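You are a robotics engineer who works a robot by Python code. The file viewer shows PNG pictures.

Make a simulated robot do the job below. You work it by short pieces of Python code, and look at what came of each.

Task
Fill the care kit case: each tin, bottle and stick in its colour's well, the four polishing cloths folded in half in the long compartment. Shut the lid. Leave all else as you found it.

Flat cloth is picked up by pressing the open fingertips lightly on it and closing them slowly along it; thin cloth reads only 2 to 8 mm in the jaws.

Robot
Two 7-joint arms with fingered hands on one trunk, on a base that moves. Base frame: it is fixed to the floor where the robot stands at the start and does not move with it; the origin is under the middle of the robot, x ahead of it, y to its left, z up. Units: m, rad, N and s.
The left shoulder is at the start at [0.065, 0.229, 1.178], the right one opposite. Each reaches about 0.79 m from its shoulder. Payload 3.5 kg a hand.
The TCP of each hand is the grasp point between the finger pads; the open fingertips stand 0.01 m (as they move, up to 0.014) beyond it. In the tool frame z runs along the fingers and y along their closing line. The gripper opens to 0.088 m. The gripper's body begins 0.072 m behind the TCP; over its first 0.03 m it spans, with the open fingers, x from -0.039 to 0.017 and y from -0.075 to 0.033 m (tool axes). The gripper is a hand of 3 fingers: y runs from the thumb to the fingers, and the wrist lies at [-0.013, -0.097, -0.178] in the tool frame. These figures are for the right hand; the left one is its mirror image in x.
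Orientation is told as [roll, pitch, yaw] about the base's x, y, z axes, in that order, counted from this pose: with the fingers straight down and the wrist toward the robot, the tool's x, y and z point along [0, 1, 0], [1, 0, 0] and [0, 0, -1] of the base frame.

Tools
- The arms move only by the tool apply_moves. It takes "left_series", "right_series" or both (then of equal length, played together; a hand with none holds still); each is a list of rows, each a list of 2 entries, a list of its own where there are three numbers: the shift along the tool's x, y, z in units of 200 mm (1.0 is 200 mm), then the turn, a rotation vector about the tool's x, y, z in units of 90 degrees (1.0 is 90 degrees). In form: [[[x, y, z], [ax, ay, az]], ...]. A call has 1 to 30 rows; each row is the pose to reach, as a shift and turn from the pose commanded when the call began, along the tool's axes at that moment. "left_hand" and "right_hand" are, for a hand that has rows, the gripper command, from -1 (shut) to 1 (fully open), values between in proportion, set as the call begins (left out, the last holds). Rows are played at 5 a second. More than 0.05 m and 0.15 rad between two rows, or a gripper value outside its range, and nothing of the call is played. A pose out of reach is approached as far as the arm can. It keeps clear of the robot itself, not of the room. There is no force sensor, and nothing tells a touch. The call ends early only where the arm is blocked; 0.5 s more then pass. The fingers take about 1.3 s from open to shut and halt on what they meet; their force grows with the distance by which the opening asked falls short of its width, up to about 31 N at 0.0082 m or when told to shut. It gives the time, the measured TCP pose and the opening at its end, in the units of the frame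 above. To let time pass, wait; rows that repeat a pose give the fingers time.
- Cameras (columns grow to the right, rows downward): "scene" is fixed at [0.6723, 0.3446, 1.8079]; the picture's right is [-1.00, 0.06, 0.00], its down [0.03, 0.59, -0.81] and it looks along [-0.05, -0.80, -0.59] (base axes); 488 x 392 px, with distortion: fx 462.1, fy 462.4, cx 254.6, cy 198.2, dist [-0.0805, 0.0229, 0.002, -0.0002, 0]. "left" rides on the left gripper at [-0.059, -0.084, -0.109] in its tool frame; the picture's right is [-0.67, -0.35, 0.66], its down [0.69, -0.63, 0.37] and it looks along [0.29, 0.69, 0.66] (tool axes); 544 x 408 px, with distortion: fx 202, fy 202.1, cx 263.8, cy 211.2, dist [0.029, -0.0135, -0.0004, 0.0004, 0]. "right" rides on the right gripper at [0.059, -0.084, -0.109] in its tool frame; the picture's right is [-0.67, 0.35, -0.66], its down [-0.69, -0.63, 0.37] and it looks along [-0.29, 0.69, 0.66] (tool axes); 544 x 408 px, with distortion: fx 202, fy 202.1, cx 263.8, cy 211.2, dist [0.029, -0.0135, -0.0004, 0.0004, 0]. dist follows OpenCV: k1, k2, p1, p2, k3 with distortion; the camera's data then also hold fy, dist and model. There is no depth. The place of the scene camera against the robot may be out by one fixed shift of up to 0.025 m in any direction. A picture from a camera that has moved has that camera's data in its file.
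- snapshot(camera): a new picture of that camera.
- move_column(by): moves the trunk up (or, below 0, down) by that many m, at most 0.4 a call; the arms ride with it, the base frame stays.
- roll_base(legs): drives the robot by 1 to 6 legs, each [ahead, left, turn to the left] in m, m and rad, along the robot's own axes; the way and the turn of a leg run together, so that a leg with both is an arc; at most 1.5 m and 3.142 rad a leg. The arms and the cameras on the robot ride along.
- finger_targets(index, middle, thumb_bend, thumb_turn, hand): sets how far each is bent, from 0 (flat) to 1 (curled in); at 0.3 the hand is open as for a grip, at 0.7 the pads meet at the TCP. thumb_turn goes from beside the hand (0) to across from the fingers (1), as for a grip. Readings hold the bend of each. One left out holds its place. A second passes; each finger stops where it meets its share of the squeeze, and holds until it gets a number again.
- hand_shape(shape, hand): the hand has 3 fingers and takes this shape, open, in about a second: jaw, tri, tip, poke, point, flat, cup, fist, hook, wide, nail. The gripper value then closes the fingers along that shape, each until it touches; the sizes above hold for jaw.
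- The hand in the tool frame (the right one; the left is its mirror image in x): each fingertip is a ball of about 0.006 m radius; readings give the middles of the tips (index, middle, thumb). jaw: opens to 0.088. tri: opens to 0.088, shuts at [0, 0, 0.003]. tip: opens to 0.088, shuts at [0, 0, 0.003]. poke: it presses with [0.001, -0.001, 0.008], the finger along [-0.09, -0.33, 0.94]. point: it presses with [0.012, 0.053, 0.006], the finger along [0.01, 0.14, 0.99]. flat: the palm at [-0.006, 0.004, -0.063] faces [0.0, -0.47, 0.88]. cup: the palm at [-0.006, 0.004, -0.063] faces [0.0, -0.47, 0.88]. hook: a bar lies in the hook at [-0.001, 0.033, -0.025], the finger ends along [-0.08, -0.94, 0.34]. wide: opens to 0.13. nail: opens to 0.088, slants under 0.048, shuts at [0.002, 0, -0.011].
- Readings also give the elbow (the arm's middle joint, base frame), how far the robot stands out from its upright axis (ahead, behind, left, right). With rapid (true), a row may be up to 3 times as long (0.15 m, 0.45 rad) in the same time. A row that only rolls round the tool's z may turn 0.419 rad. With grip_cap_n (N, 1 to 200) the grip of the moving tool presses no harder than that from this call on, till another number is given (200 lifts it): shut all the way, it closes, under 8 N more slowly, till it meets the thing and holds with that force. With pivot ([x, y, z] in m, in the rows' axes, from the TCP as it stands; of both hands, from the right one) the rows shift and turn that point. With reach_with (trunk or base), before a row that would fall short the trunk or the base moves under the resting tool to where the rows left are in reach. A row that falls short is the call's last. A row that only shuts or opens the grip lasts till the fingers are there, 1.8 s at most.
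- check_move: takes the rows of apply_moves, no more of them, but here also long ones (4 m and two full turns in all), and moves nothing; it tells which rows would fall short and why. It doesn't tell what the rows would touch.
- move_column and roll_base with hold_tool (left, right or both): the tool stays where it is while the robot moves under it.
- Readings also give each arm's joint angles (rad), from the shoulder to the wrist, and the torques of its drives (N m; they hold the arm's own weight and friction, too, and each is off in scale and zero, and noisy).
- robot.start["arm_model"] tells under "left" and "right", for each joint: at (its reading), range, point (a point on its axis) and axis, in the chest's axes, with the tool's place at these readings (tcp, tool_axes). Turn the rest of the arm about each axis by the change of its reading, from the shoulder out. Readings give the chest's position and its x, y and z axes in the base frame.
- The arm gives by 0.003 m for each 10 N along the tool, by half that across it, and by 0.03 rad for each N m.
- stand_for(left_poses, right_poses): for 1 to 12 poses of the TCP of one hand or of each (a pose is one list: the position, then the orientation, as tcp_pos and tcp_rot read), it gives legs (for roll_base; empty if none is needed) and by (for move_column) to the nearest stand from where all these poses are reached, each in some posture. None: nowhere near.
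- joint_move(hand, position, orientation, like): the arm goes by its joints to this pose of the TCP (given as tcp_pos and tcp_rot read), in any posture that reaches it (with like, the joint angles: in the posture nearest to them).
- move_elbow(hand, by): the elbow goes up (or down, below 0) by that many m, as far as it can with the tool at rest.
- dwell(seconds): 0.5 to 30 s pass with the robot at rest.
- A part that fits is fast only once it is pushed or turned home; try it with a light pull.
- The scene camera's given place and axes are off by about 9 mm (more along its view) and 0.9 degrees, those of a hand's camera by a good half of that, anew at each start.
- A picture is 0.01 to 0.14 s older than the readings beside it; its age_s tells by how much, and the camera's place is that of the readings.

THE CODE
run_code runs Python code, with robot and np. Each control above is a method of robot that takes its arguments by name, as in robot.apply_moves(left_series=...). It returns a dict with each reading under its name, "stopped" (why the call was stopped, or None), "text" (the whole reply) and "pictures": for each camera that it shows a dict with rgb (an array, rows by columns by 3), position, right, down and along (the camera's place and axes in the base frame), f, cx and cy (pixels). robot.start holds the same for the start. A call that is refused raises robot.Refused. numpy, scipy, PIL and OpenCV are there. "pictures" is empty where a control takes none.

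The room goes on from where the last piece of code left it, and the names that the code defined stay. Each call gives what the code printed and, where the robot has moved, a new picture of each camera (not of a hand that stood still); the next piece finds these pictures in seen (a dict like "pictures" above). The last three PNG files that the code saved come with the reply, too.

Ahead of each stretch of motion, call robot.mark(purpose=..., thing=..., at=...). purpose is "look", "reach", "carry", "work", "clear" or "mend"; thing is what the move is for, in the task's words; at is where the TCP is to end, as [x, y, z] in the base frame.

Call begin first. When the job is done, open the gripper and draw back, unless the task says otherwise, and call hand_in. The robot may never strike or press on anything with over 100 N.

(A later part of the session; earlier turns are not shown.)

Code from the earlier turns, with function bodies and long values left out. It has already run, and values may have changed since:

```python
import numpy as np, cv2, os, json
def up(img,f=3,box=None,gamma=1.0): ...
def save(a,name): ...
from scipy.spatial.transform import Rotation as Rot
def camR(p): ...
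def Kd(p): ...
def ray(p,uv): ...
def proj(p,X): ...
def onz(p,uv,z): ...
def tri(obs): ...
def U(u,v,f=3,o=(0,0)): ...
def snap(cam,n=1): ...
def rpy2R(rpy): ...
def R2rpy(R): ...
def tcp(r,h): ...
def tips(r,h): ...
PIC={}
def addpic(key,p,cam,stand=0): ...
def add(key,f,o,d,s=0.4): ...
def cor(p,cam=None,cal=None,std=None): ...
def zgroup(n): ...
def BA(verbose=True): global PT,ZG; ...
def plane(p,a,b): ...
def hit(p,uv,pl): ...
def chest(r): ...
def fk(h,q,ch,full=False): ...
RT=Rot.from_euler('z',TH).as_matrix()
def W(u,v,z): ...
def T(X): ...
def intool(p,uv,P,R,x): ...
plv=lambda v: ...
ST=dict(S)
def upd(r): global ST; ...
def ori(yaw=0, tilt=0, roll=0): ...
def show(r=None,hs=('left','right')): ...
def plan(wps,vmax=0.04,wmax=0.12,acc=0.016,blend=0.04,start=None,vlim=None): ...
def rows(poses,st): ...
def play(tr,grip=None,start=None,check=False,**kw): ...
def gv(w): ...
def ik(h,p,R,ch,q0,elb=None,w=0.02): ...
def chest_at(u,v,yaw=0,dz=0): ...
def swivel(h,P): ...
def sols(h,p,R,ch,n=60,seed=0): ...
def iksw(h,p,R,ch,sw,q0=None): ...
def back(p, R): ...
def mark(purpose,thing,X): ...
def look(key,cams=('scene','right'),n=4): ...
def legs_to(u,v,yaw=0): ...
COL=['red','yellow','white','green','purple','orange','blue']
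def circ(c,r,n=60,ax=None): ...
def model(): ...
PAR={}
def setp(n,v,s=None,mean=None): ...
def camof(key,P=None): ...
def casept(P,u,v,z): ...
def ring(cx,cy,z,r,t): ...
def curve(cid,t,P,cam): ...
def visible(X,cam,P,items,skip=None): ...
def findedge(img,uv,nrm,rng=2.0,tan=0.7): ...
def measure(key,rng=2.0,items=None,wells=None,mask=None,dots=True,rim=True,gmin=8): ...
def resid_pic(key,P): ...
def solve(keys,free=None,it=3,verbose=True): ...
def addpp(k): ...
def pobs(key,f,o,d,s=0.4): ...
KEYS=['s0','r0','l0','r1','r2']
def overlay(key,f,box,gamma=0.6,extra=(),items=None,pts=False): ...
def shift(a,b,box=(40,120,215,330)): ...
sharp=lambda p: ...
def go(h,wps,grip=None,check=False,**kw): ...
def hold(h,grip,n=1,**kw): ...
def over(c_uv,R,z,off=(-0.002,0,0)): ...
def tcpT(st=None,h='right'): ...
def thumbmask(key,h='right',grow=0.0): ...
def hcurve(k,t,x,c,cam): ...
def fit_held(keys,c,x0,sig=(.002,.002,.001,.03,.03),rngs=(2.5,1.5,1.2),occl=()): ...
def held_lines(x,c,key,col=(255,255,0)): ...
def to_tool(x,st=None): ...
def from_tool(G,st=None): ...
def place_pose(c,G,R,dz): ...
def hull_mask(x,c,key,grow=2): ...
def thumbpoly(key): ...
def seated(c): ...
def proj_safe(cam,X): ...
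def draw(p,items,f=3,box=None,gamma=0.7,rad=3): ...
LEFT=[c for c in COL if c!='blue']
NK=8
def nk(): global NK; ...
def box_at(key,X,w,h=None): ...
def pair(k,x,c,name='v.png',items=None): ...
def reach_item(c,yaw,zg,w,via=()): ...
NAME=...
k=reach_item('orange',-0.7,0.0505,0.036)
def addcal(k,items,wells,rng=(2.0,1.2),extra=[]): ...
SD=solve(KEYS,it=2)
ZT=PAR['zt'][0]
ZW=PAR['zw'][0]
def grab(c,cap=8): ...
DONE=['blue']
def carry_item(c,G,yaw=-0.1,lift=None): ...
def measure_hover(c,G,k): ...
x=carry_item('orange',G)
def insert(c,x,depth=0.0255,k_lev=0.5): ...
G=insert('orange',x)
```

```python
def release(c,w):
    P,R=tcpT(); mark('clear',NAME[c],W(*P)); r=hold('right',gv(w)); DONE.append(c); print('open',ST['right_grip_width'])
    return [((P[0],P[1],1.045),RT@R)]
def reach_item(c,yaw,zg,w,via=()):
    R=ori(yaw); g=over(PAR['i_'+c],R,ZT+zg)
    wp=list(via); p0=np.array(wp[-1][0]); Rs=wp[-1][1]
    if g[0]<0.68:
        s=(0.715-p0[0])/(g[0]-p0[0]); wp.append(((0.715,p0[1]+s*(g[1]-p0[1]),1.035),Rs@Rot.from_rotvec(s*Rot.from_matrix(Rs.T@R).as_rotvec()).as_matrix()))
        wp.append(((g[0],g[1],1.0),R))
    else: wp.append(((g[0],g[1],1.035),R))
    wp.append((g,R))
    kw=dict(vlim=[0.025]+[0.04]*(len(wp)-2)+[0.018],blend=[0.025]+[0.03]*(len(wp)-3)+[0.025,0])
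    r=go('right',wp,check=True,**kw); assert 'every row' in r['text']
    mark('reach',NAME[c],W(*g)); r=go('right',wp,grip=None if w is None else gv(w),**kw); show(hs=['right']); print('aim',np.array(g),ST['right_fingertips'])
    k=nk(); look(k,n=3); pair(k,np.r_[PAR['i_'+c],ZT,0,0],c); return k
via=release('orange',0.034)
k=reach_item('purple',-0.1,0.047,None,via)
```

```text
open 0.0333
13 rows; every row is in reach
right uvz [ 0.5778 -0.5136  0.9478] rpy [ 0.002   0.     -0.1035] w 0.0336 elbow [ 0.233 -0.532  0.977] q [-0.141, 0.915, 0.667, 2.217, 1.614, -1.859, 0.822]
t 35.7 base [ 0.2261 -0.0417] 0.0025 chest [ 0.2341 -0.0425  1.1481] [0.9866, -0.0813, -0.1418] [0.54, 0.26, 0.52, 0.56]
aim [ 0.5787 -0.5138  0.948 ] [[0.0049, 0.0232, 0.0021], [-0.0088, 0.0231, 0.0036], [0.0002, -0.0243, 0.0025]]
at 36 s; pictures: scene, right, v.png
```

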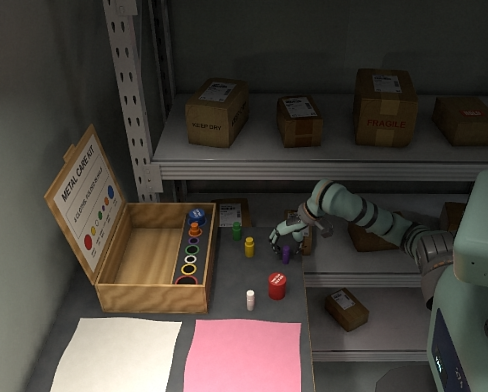

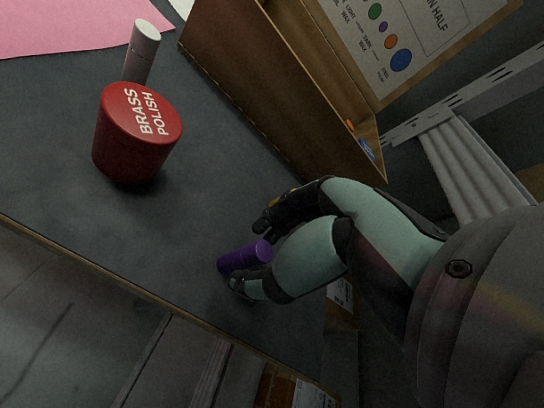

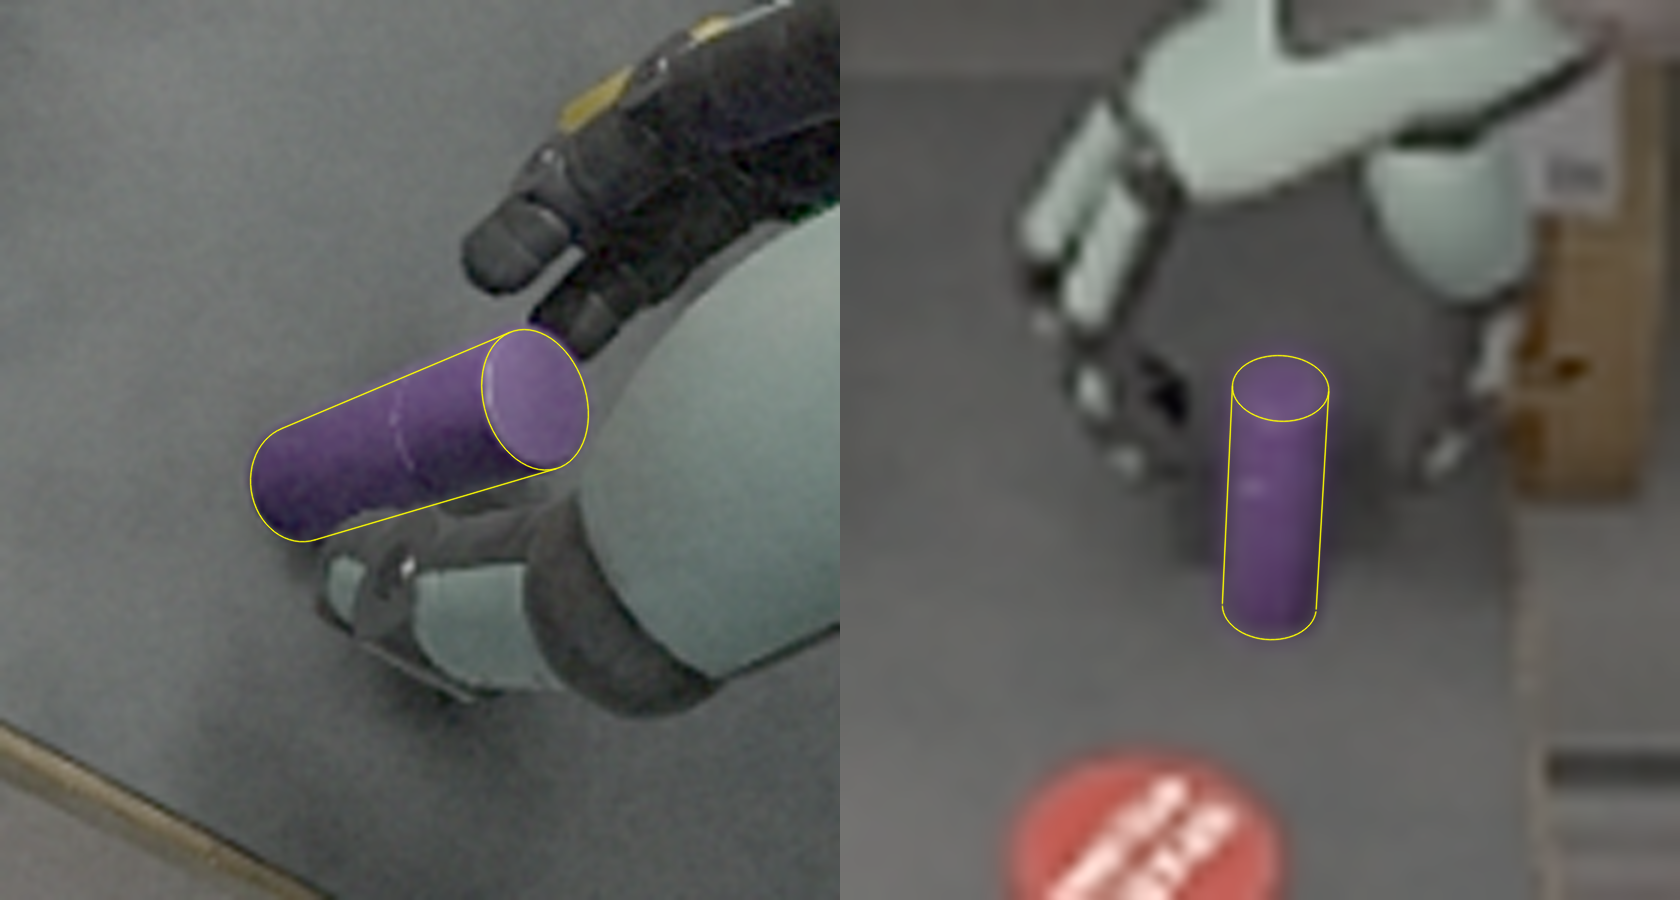

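```python
G=grab('purple',7)
```

```text
w 0.0113 [[0.0045, 0.0126, 0.0033], [-0.009, 0.0143, 0.0028], [-0.0002, -0.0109, 0.003]]
[ 0.5783 -0.5151  0.9017  0.0068  0.0252] [0.0002 0.0002 0.0003 0.005  0.0053] 0.38684940248378374
G (array([-0.0015,  0.0005,  0.0463]), array([-0.0042,  0.0257, -0.9997]))
at 37 s; pictures: scene, right, v.png
```

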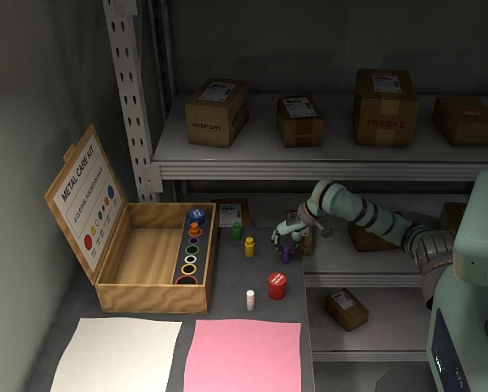

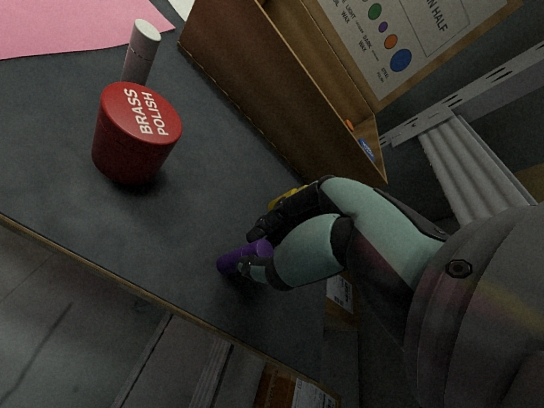

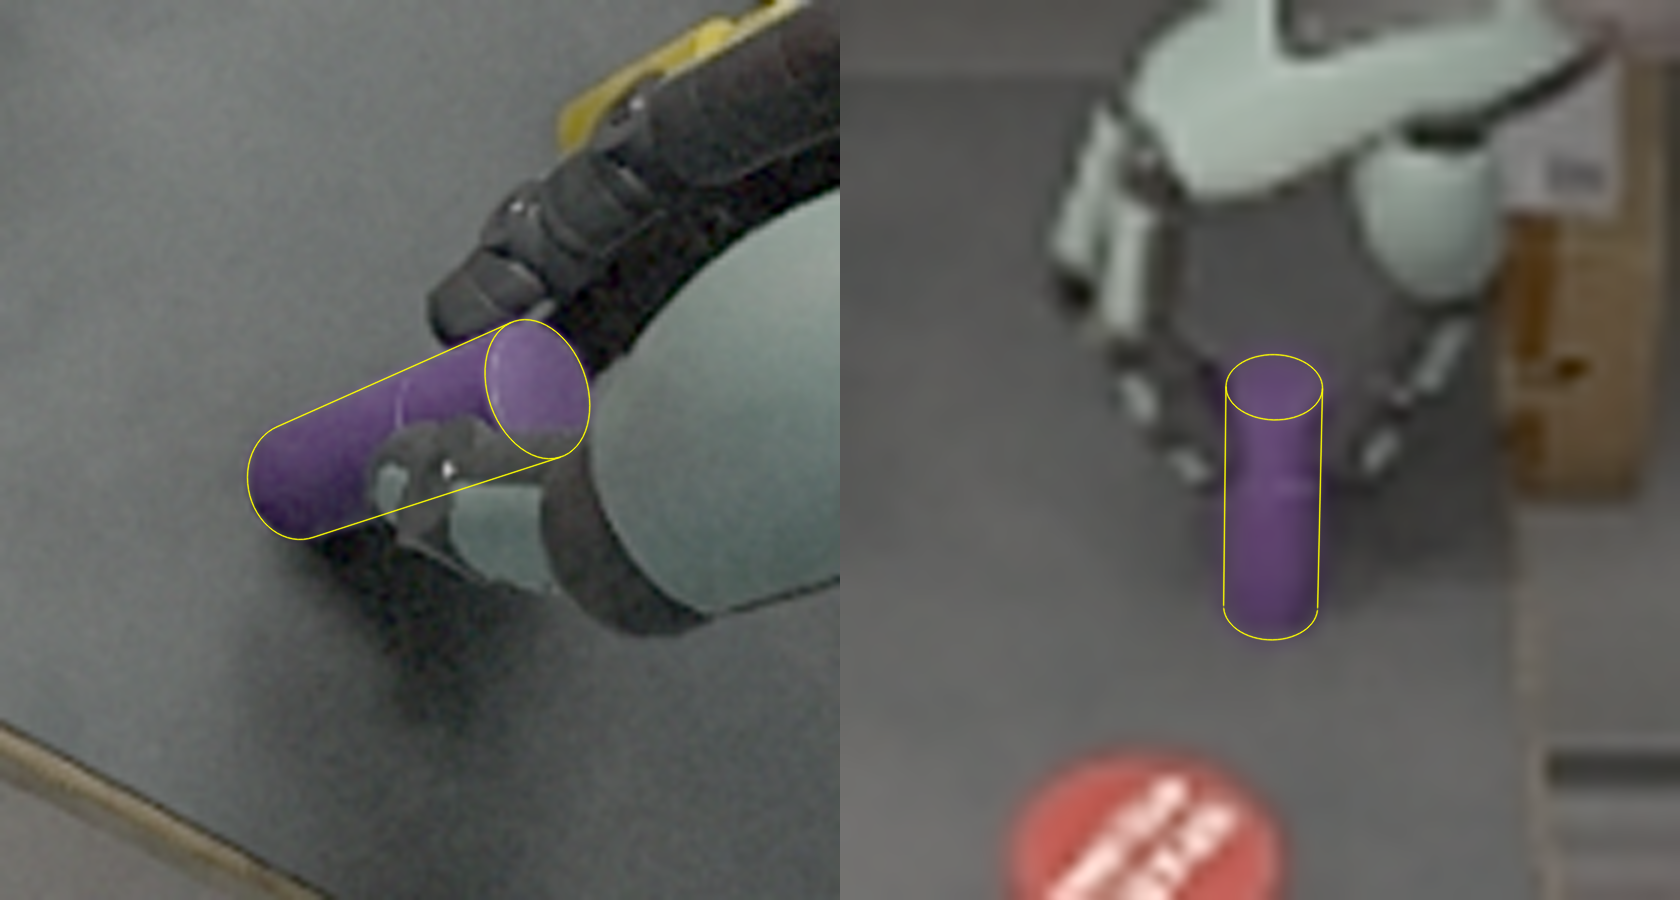

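```python
x=carry_item('purple',G)
```

```text
13 rows; every row is in reach
right uvz [ 0.8282 -0.5272  1.0193] rpy [ 0.     -0.003  -0.0985] w 0.0101 elbow [ 0.465 -0.516  1.08 ] q [0.901, 1.094, -0.113, 1.271, 1.48, -1.684, 0.637]
t 40.3 base [ 0.2261 -0.0417] 0.0025 chest [ 0.2356 -0.0426  1.1476] [0.9863, -0.0812, -0.1435] [0.65, 0.26, 0.52, 0.56]
[[0.0055, 0.0109, 0.0031], [-0.0087, 0.0127, 0.0028], [0.0009, -0.011, 0.0034]]
pp [-0.0002 -0.0003 -0.0005 -0.0003  0.     -0.0007] 
pred [ 0.8287 -0.5288  0.973   0.0064  0.0222] 
fit [ 0.8291 -0.5283  0.9719  0.0319  0.0279] [0.0003 0.0002 0.0004 0.0051 0.0063] 0.37384481295069916 offset [0.0013 0.001 ] 0.0057583360268337325
at 40 s; pictures: scene, right, v.png
```

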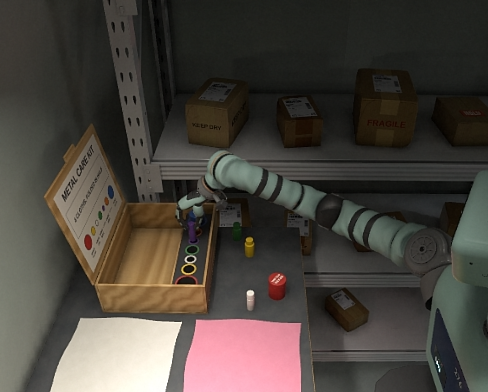

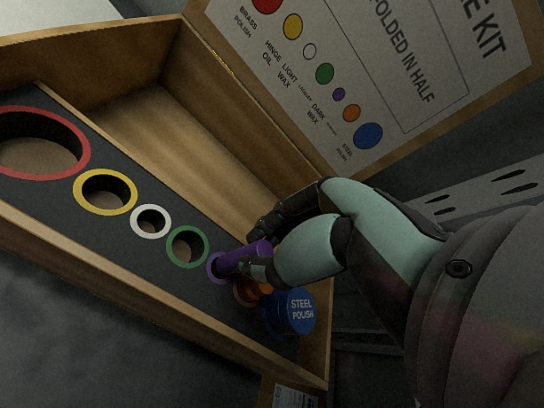

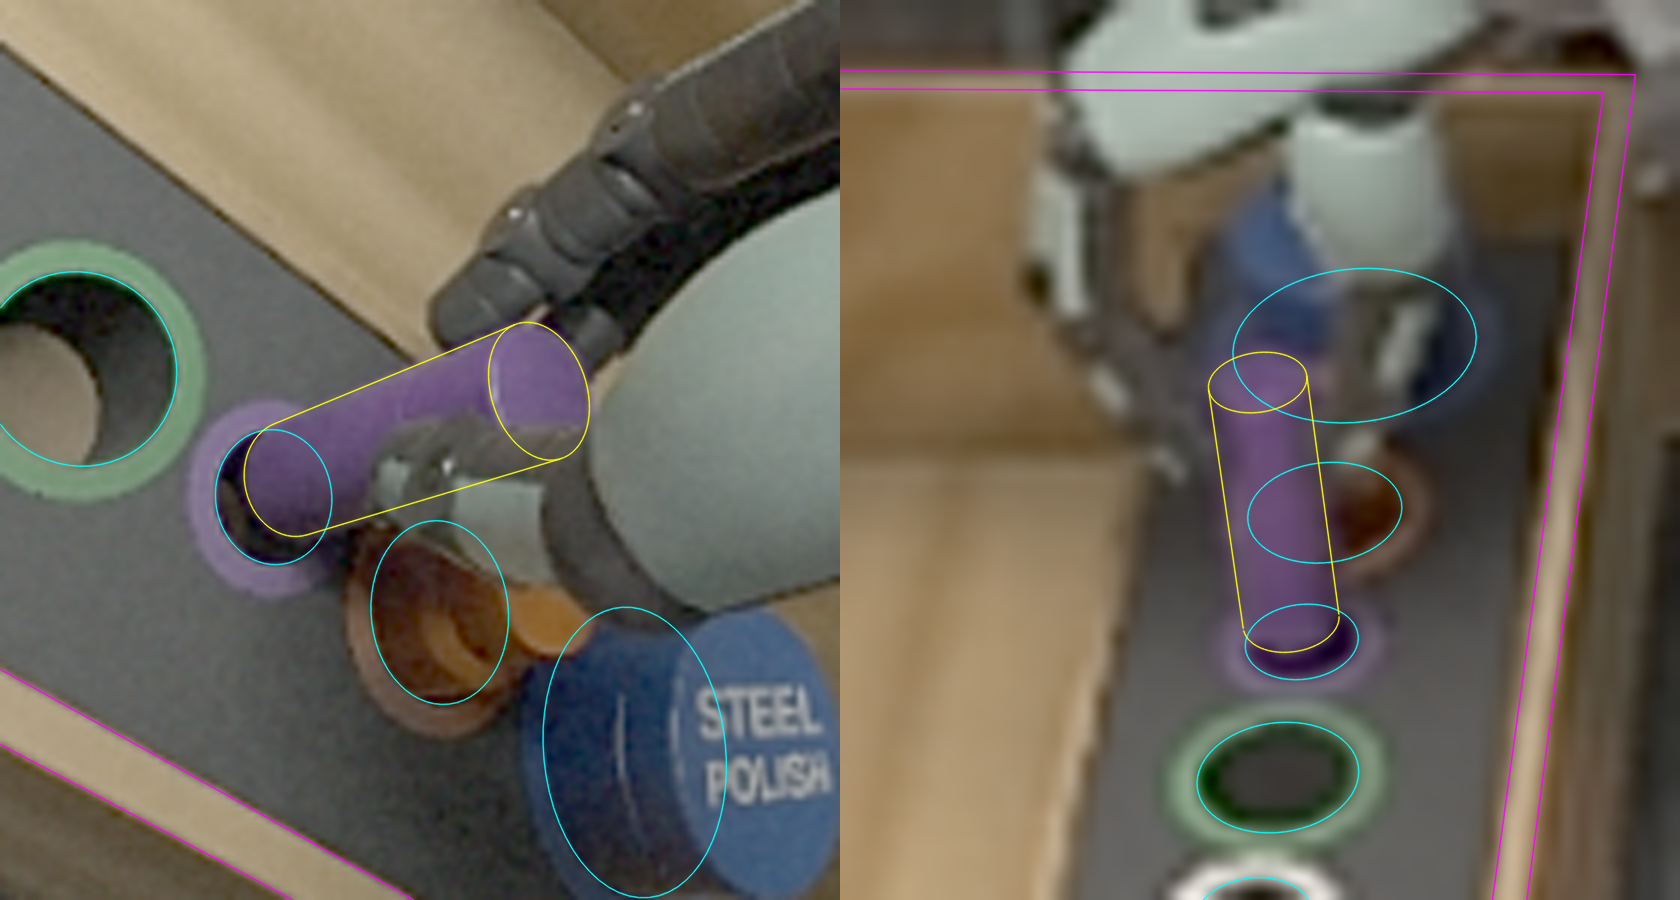

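```python
G=insert('purple',x)
```

```text
right uvz [ 0.8256 -0.5277  0.9878] rpy [-0.016  -0.012  -0.0965] w 0.0101 elbow [ 0.455 -0.518  1.063] q [0.822, 1.077, -0.11, 1.307, 1.419, -1.6, 0.614]
t 42.1 base [ 0.2261 -0.0417] 0.0025 chest [ 0.2355 -0.0426  1.1476] [0.9863, -0.0813, -0.1434] [0.65, 0.26, 0.52, 0.56]
short by [-0.0006 -0.0003 -0.0002] tips moved 0.0
top shift px [-0.0413  0.1455]
at 42 s; pictures: scene, right, v.png
```

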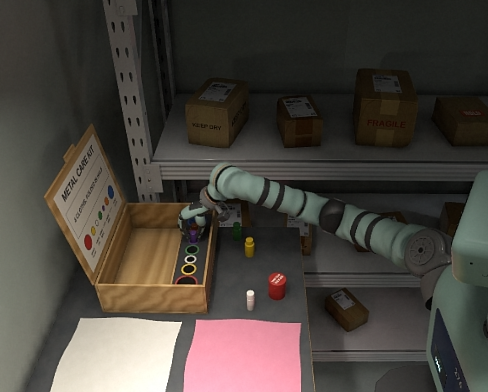

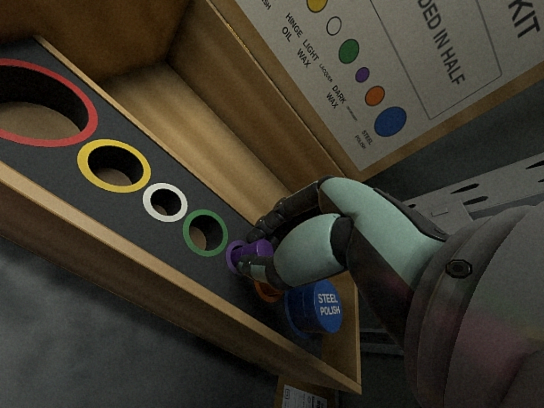

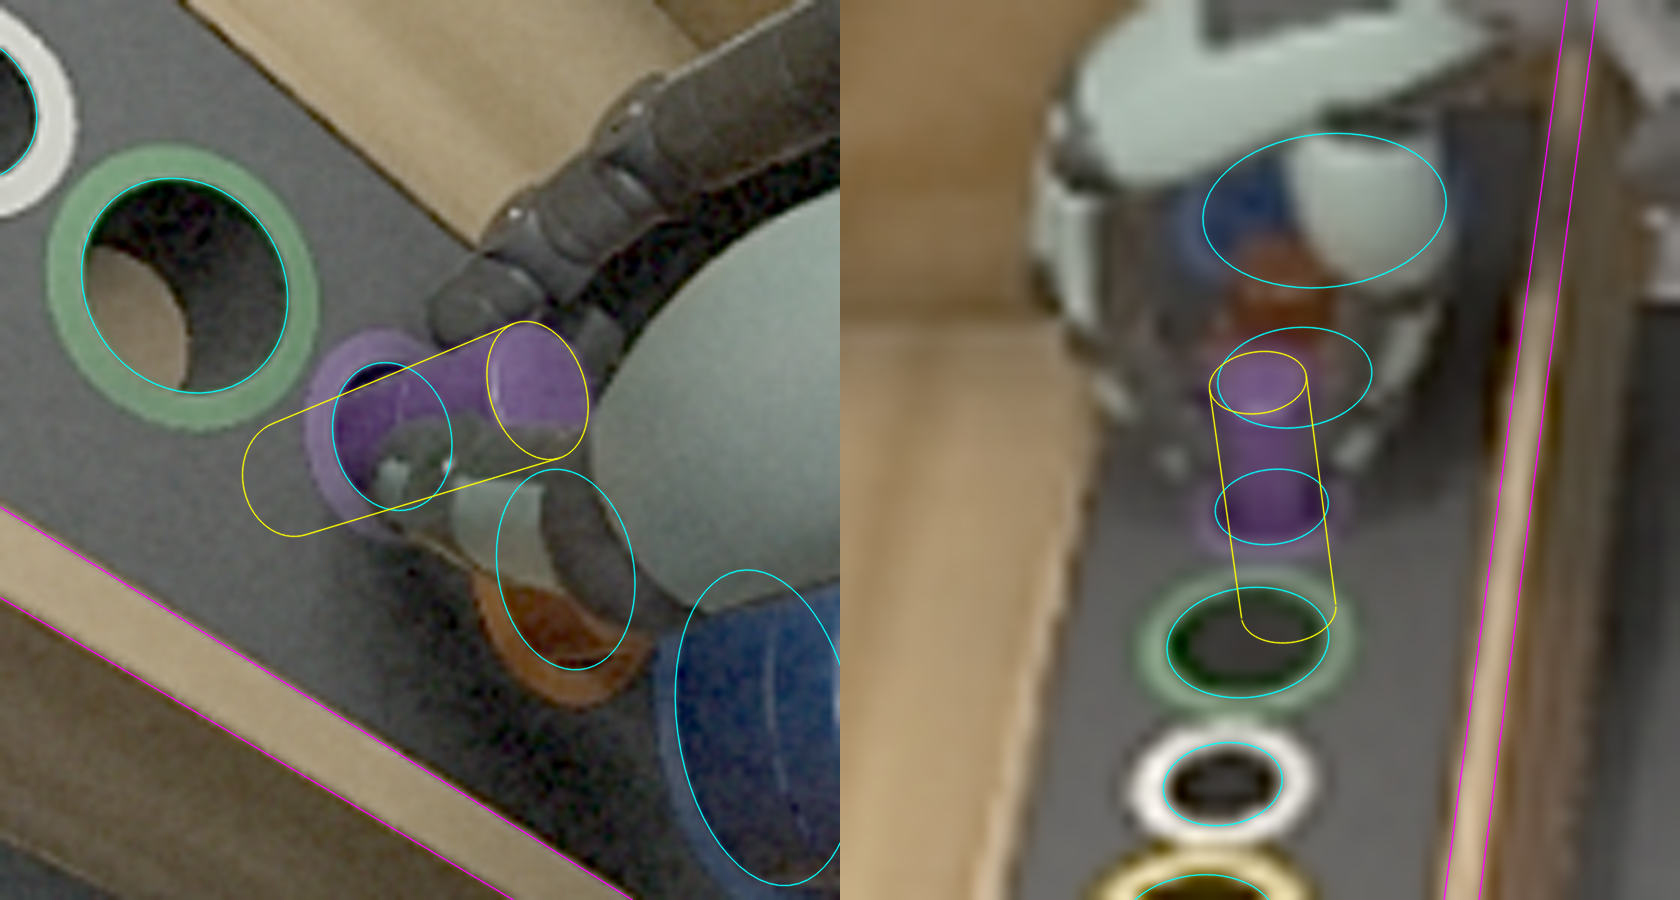

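```python
via=release('purple',0.034)
k=reach_item('green',-0.1,0.0508,None,via)
```

```text
open 0.0302
11 rows; every row is in reach
right uvz [ 0.7167 -0.612   0.9508] rpy [-0.002  -0.005  -0.0965] w 0.0302 elbow [ 0.348 -0.558  1.041] q [0.316, 1.178, 0.267, 1.475, 1.564, -1.525, 0.431]
t 46.2 base [ 0.2261 -0.0417] 0.0025 chest [ 0.2351 -0.0429  1.1475] [0.9864, -0.0813, -0.1431] [0.55, 0.26, 0.52, 0.63]
aim [ 0.7163 -0.6116  0.9518] [[0.0054, 0.0234, 0.0028], [-0.0087, 0.0232, 0.0044], [-0.0005, -0.0225, 0.003]]
at 46 s; pictures: scene, right, v.png
```

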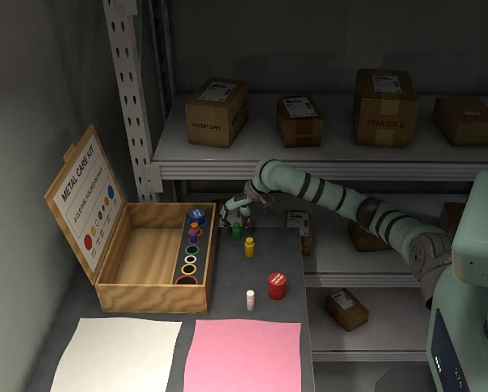

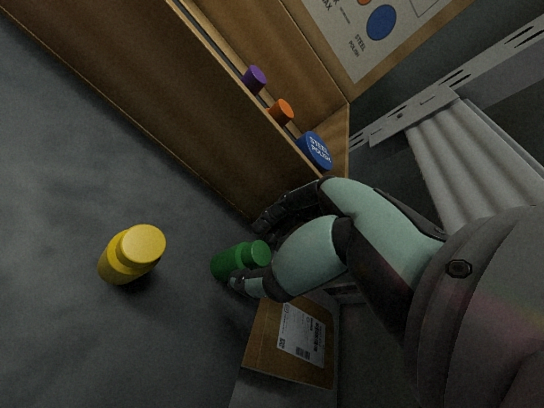

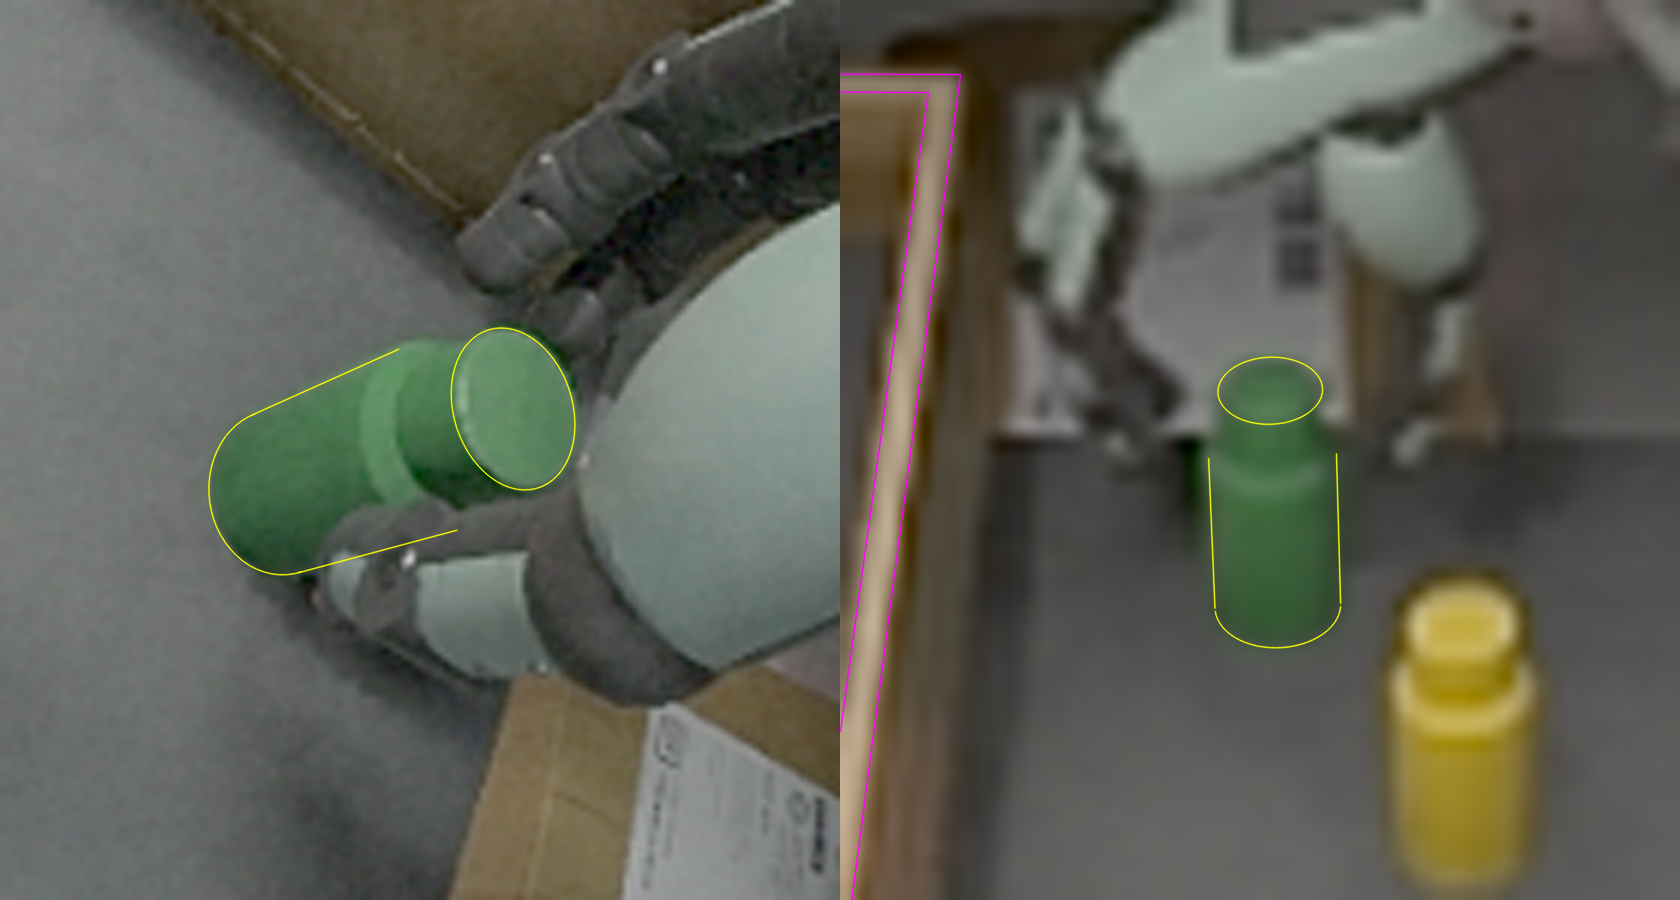

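```python
G=grab('green',8)
assert ST['right_grip_width']>0.007 and abs(G[1][2])>0.995 and np.abs(G[0][:2]).max()<0.005
x=carry_item('green',G)
```

```text
w 0.0113 [[0.0048, 0.0122, 0.0029], [-0.0091, 0.0138, 0.0035], [0.0005, -0.0118, 0.0028]]
[ 0.7154 -0.6134  0.9012  0.0259  0.0512] [0.0002 0.0002 0.0003 0.0053 0.0064] 0.5978159460328376
G (array([-0.0014, -0.0013,  0.05  ]), array([-0.0237,  0.0584, -0.998 ]))
13 rows; every row is in reach
right uvz [ 0.8299 -0.4922  1.0231] rpy [ 0.004   0.002  -0.1005] w 0.0096 elbow [ 0.468 -0.516  1.087] q [0.925, 1.108, -0.208, 1.356, 1.503, -1.689, 0.764]
t 50.5 base [ 0.2261 -0.0417] 0.0025 chest [ 0.2355 -0.0425  1.1484] [0.9864, -0.0812, -0.1427] [0.66, 0.26, 0.52, 0.55]
[[0.0048, 0.0124, 0.0027], [-0.0091, 0.0135, 0.0032], [-0.0003, -0.0116, 0.0035]]
pp [-0.     -0.0003 -0.0005 -0.0004 -0.0001 -0.0005] 
pred [ 0.8284 -0.4932  0.9731  0.0336  0.0573] 
fit [ 0.8297 -0.4925  0.9726  0.0717  0.0482] [0.0003 0.0002 0.0004 0.0055 0.0071] 0.524687588915125 offset [0.002  0.0013] 0.006431787171433667
at 50 s; pictures: scene, right, v.png
```

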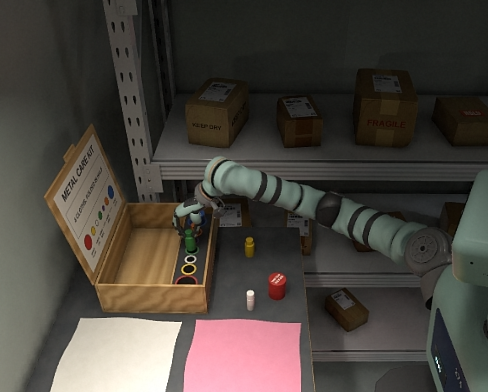

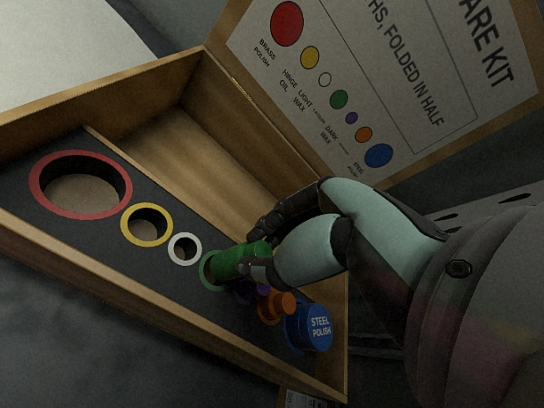

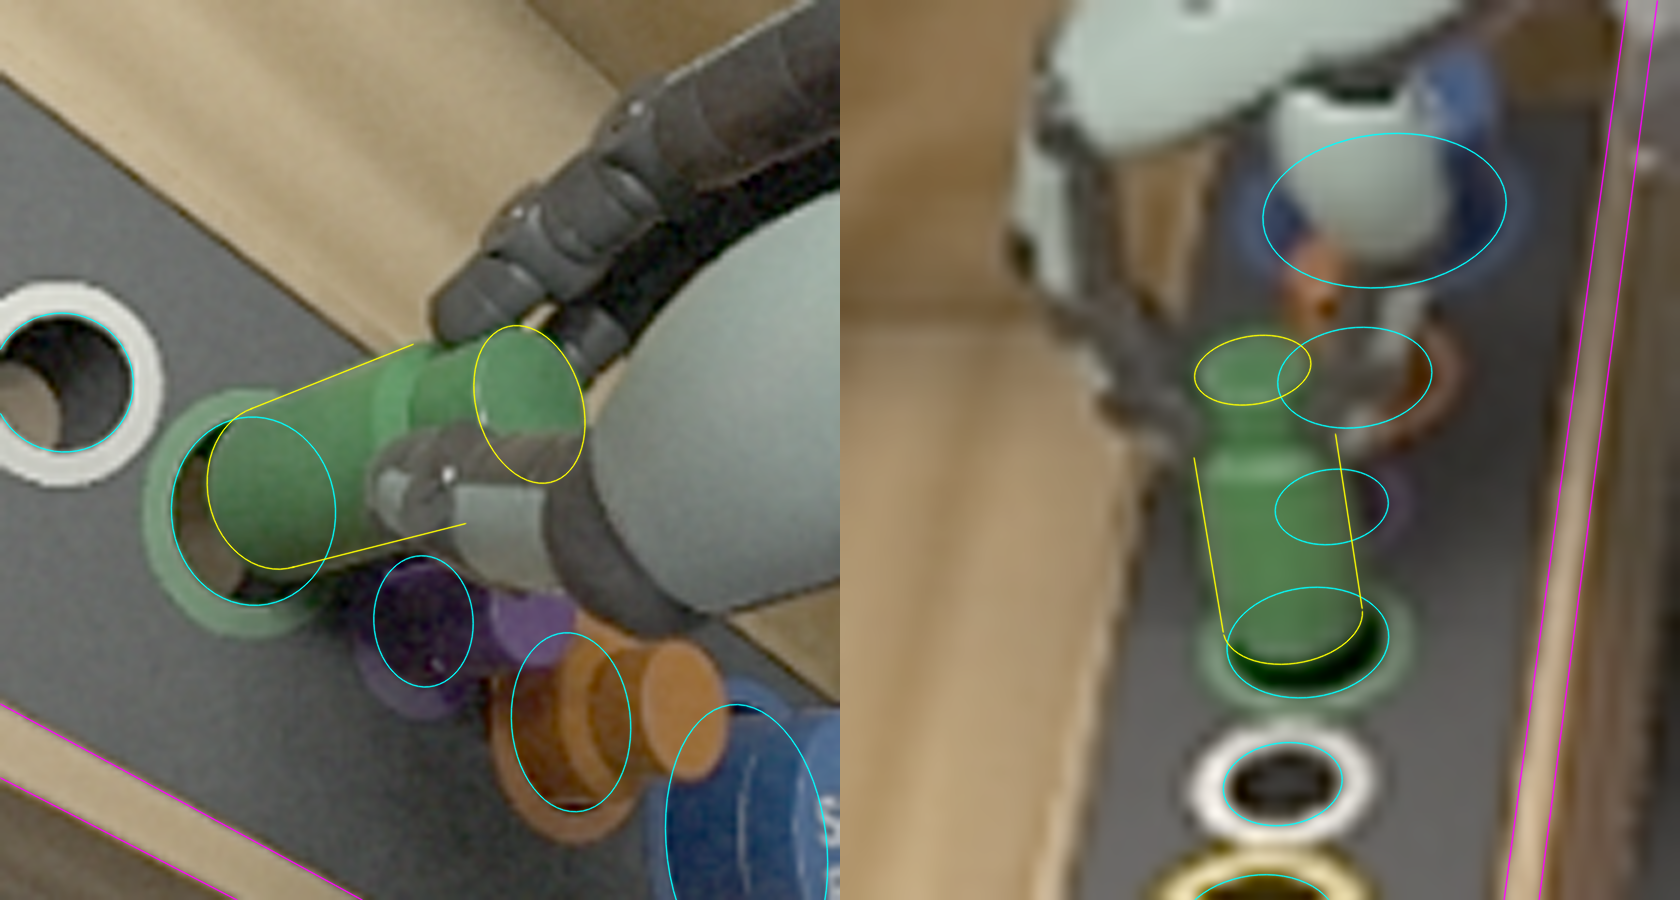

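```python
def insert(c,x,depth=0.0255,k_lev=0.7):
    G=to_tool(x); P,R=tcpT()
    Rc=Rot.from_rotvec([-x[3]*k_lev,-x[4]*k_lev,0]).as_matrix()
    o=Rc@(P-x[:3]); R2=RT@Rc@R; w=PAR['w_'+c]
    a=np.r_[w,min(x[2]-0.001,ZW+0.0035)]+o; b=np.r_[w,ZW-depth]+o
    f0=np.array(ST['right_fingertips'])
    r=go('right',[(a,R2),(b,R2)],vlim=[0.004,0.008],acc=0.004,blend=0.001,wmax=0.3); show(hs=['right'])
    print('short by',tcpT()[0]-b,'tips moved',np.abs(np.array(ST['right_fingertips'])-f0).max())
    kp='r'+str(NK); k=nk(); look(k,n=2); x0=from_tool(G); pair(k,x0,c)
    cam=camof('r'+k); uv=proj(cam,hcurve('top',np.linspace(0,6.28,20),x0,c,cam)); bx=np.r_[uv.min(0)-3,uv.max(0)+3].astype(int)
    try: print('top shift px',shift(PIC[kp],PIC['r'+k],bx))
    except Exception as e: print('no shift',e)
    return G
G=insert('green',x)
```

```text
right uvz [ 0.8259 -0.4908  0.992 ] rpy [-0.038  -0.033  -0.0965] w 0.0096 elbow [ 0.453 -0.52   1.068] q [0.826, 1.101, -0.204, 1.436, 1.4, -1.592, 0.761]
t 52.2 base [ 0.2261 -0.0417] 0.0025 chest [ 0.2353 -0.0425  1.1484] [0.9864, -0.0813, -0.1426] [0.65, 0.26, 0.52, 0.55]
short by [-0.0004  0.0001  0.0009] tips moved 0.0
top shift px [0.1067 0.1519]
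at 52 s; pictures: scene, right, v.png
```

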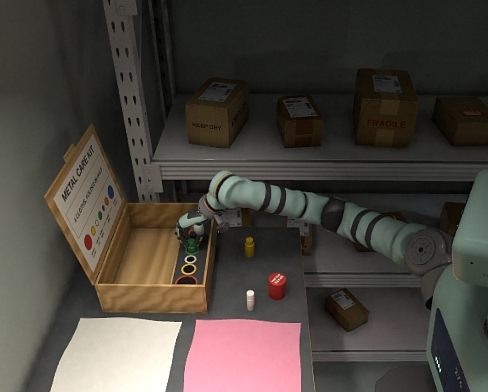

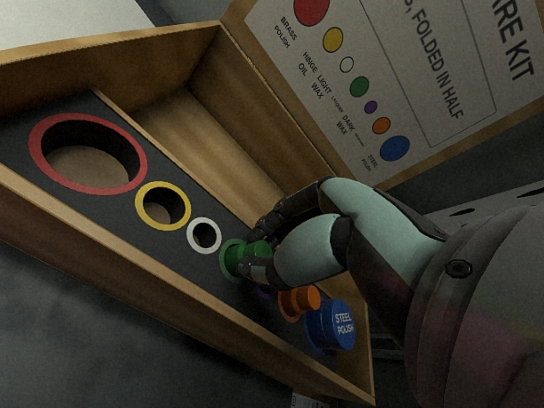

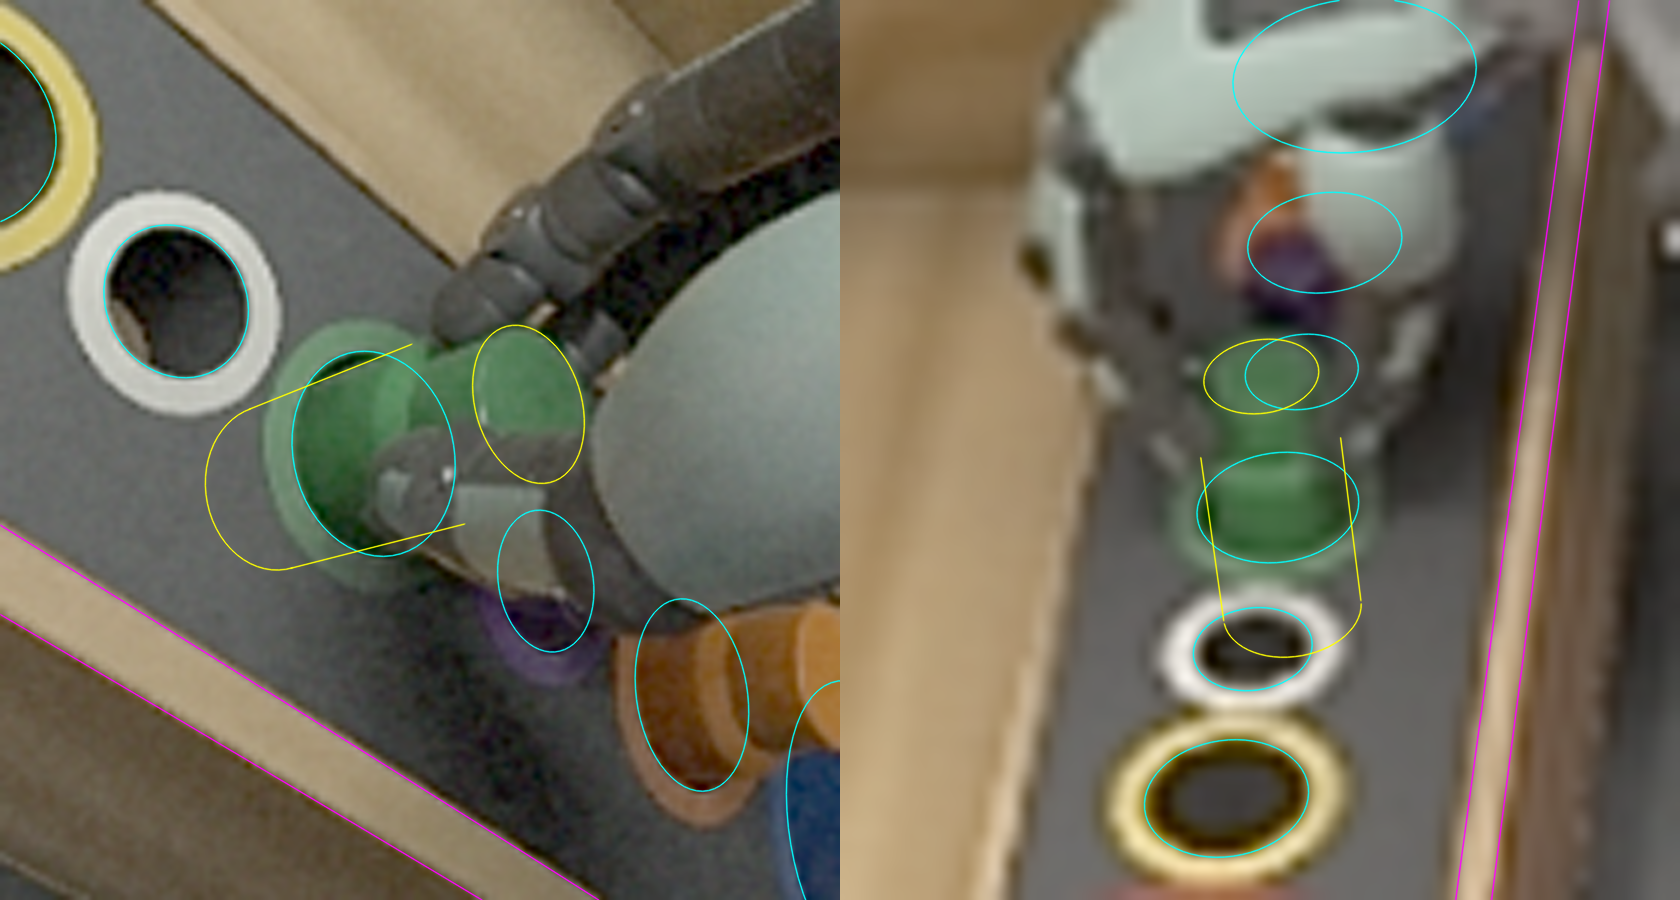

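```python
via=release('green',0.034)
k=reach_item('white',-0.1,0.047,None,via)
e=np.array(over(PAR['i_white'],ori(-0.1),ZT+0.047))-tcpT()[0]; assert np.abs(e).max()<0.0025
G=grab('white',7)
```

```text
open 0.0331
12 rows; every row is in reach
right uvz [ 0.672  -0.3529  0.9456] rpy [-0.002  -0.002  -0.1035] w 0.0331 elbow [ 0.376 -0.554  1.056] q [0.466, 1.234, -0.232, 2.269, 1.391, -1.766, 1.506]
t 56.5 base [ 0.2261 -0.0417] 0.0025 chest [ 0.2344 -0.0423  1.1489] [0.9866, -0.0813, -0.1415] [0.54, 0.26, 0.52, 0.59]
aim [ 0.6716 -0.3536  0.948 ] [[0.0049, 0.0232, 0.0029], [-0.0084, 0.0226, 0.0037], [0.0005, -0.0236, 0.002]]
w 0.0096 [[0.0041, 0.0083, 0.004], [-0.0082, 0.0103, 0.0038], [0.001, -0.015, 0.0032]]
[ 0.6708 -0.3553  0.9013  0.003  -0.0248] [0.0002 0.0002 0.0003 0.0044 0.0053] 0.3057750076090732
G (array([-0.0025, -0.001 ,  0.0447]), array([-0.0075, -0.0224, -0.9997]))
at 58 s; pictures: scene, right, v.png
```

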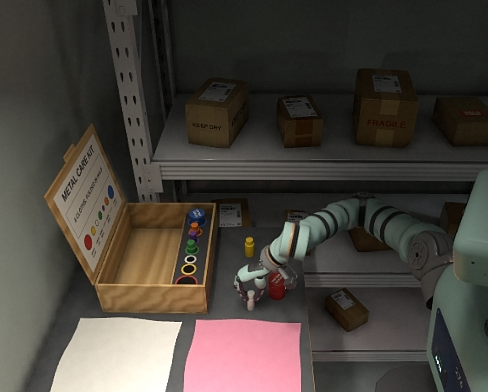

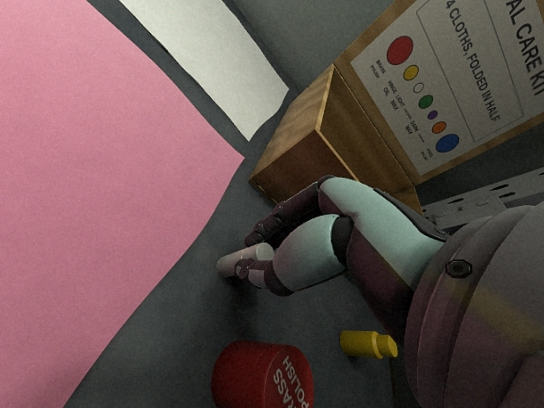

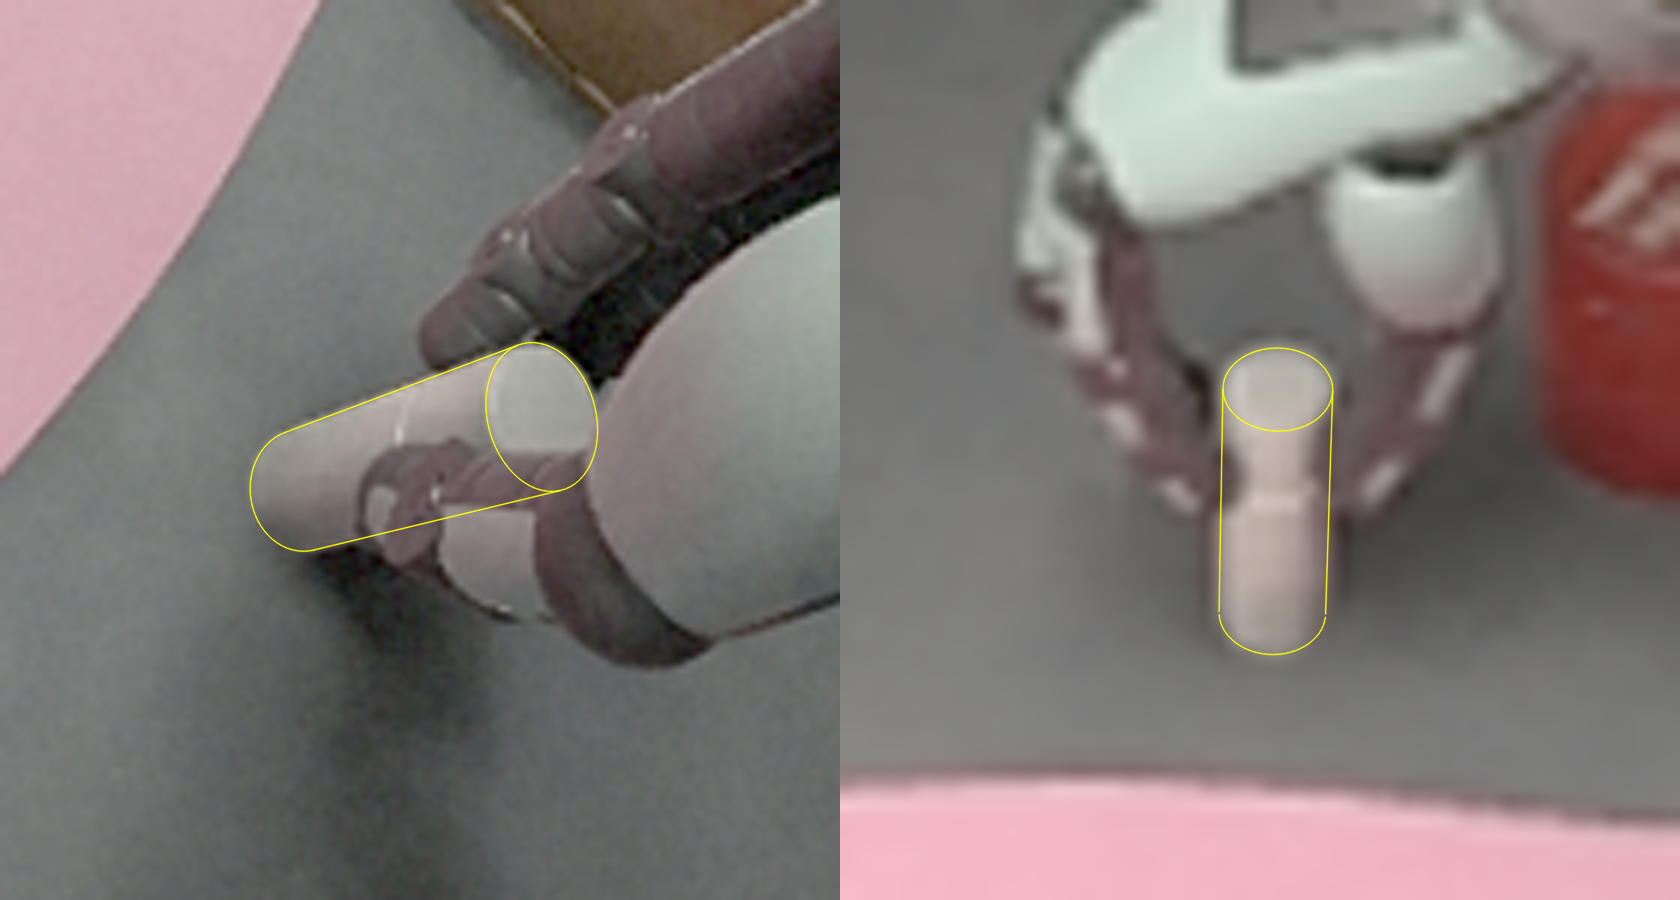

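```python
x=carry_item('white',G)
```

```text
13 rows; every row is in reach
right uvz [ 0.8296 -0.4565  1.0185] rpy [-0.002  -0.002  -0.1035] w 0.0113 elbow [ 0.471 -0.51   1.079] q [0.925, 1.08, -0.241, 1.456, 1.471, -1.724, 0.892]
t 61.1 base [ 0.2261 -0.0417] 0.0025 chest [ 0.2357 -0.0423  1.1478] [0.9863, -0.0812, -0.1434] [0.65, 0.26, 0.52, 0.54]
[[0.0055, 0.0062, 0.0027], [-0.0111, 0.01, 0.004], [0.0, -0.0141, 0.0021]]
pp [-0.0001 -0.0002 -0.0005 -0.0001 -0.     -0.0004] 
pred [ 0.8284 -0.459   0.9738  0.003  -0.0248] 
fit [ 0.828  -0.4574  0.9739  0.0716 -0.0027] [0.0002 0.0002 0.0003 0.0048 0.0053] 0.3457166036934844 offset [0.0003 0.0009] 0.007815366129315215
at 61 s; pictures: scene, right, v.png
```

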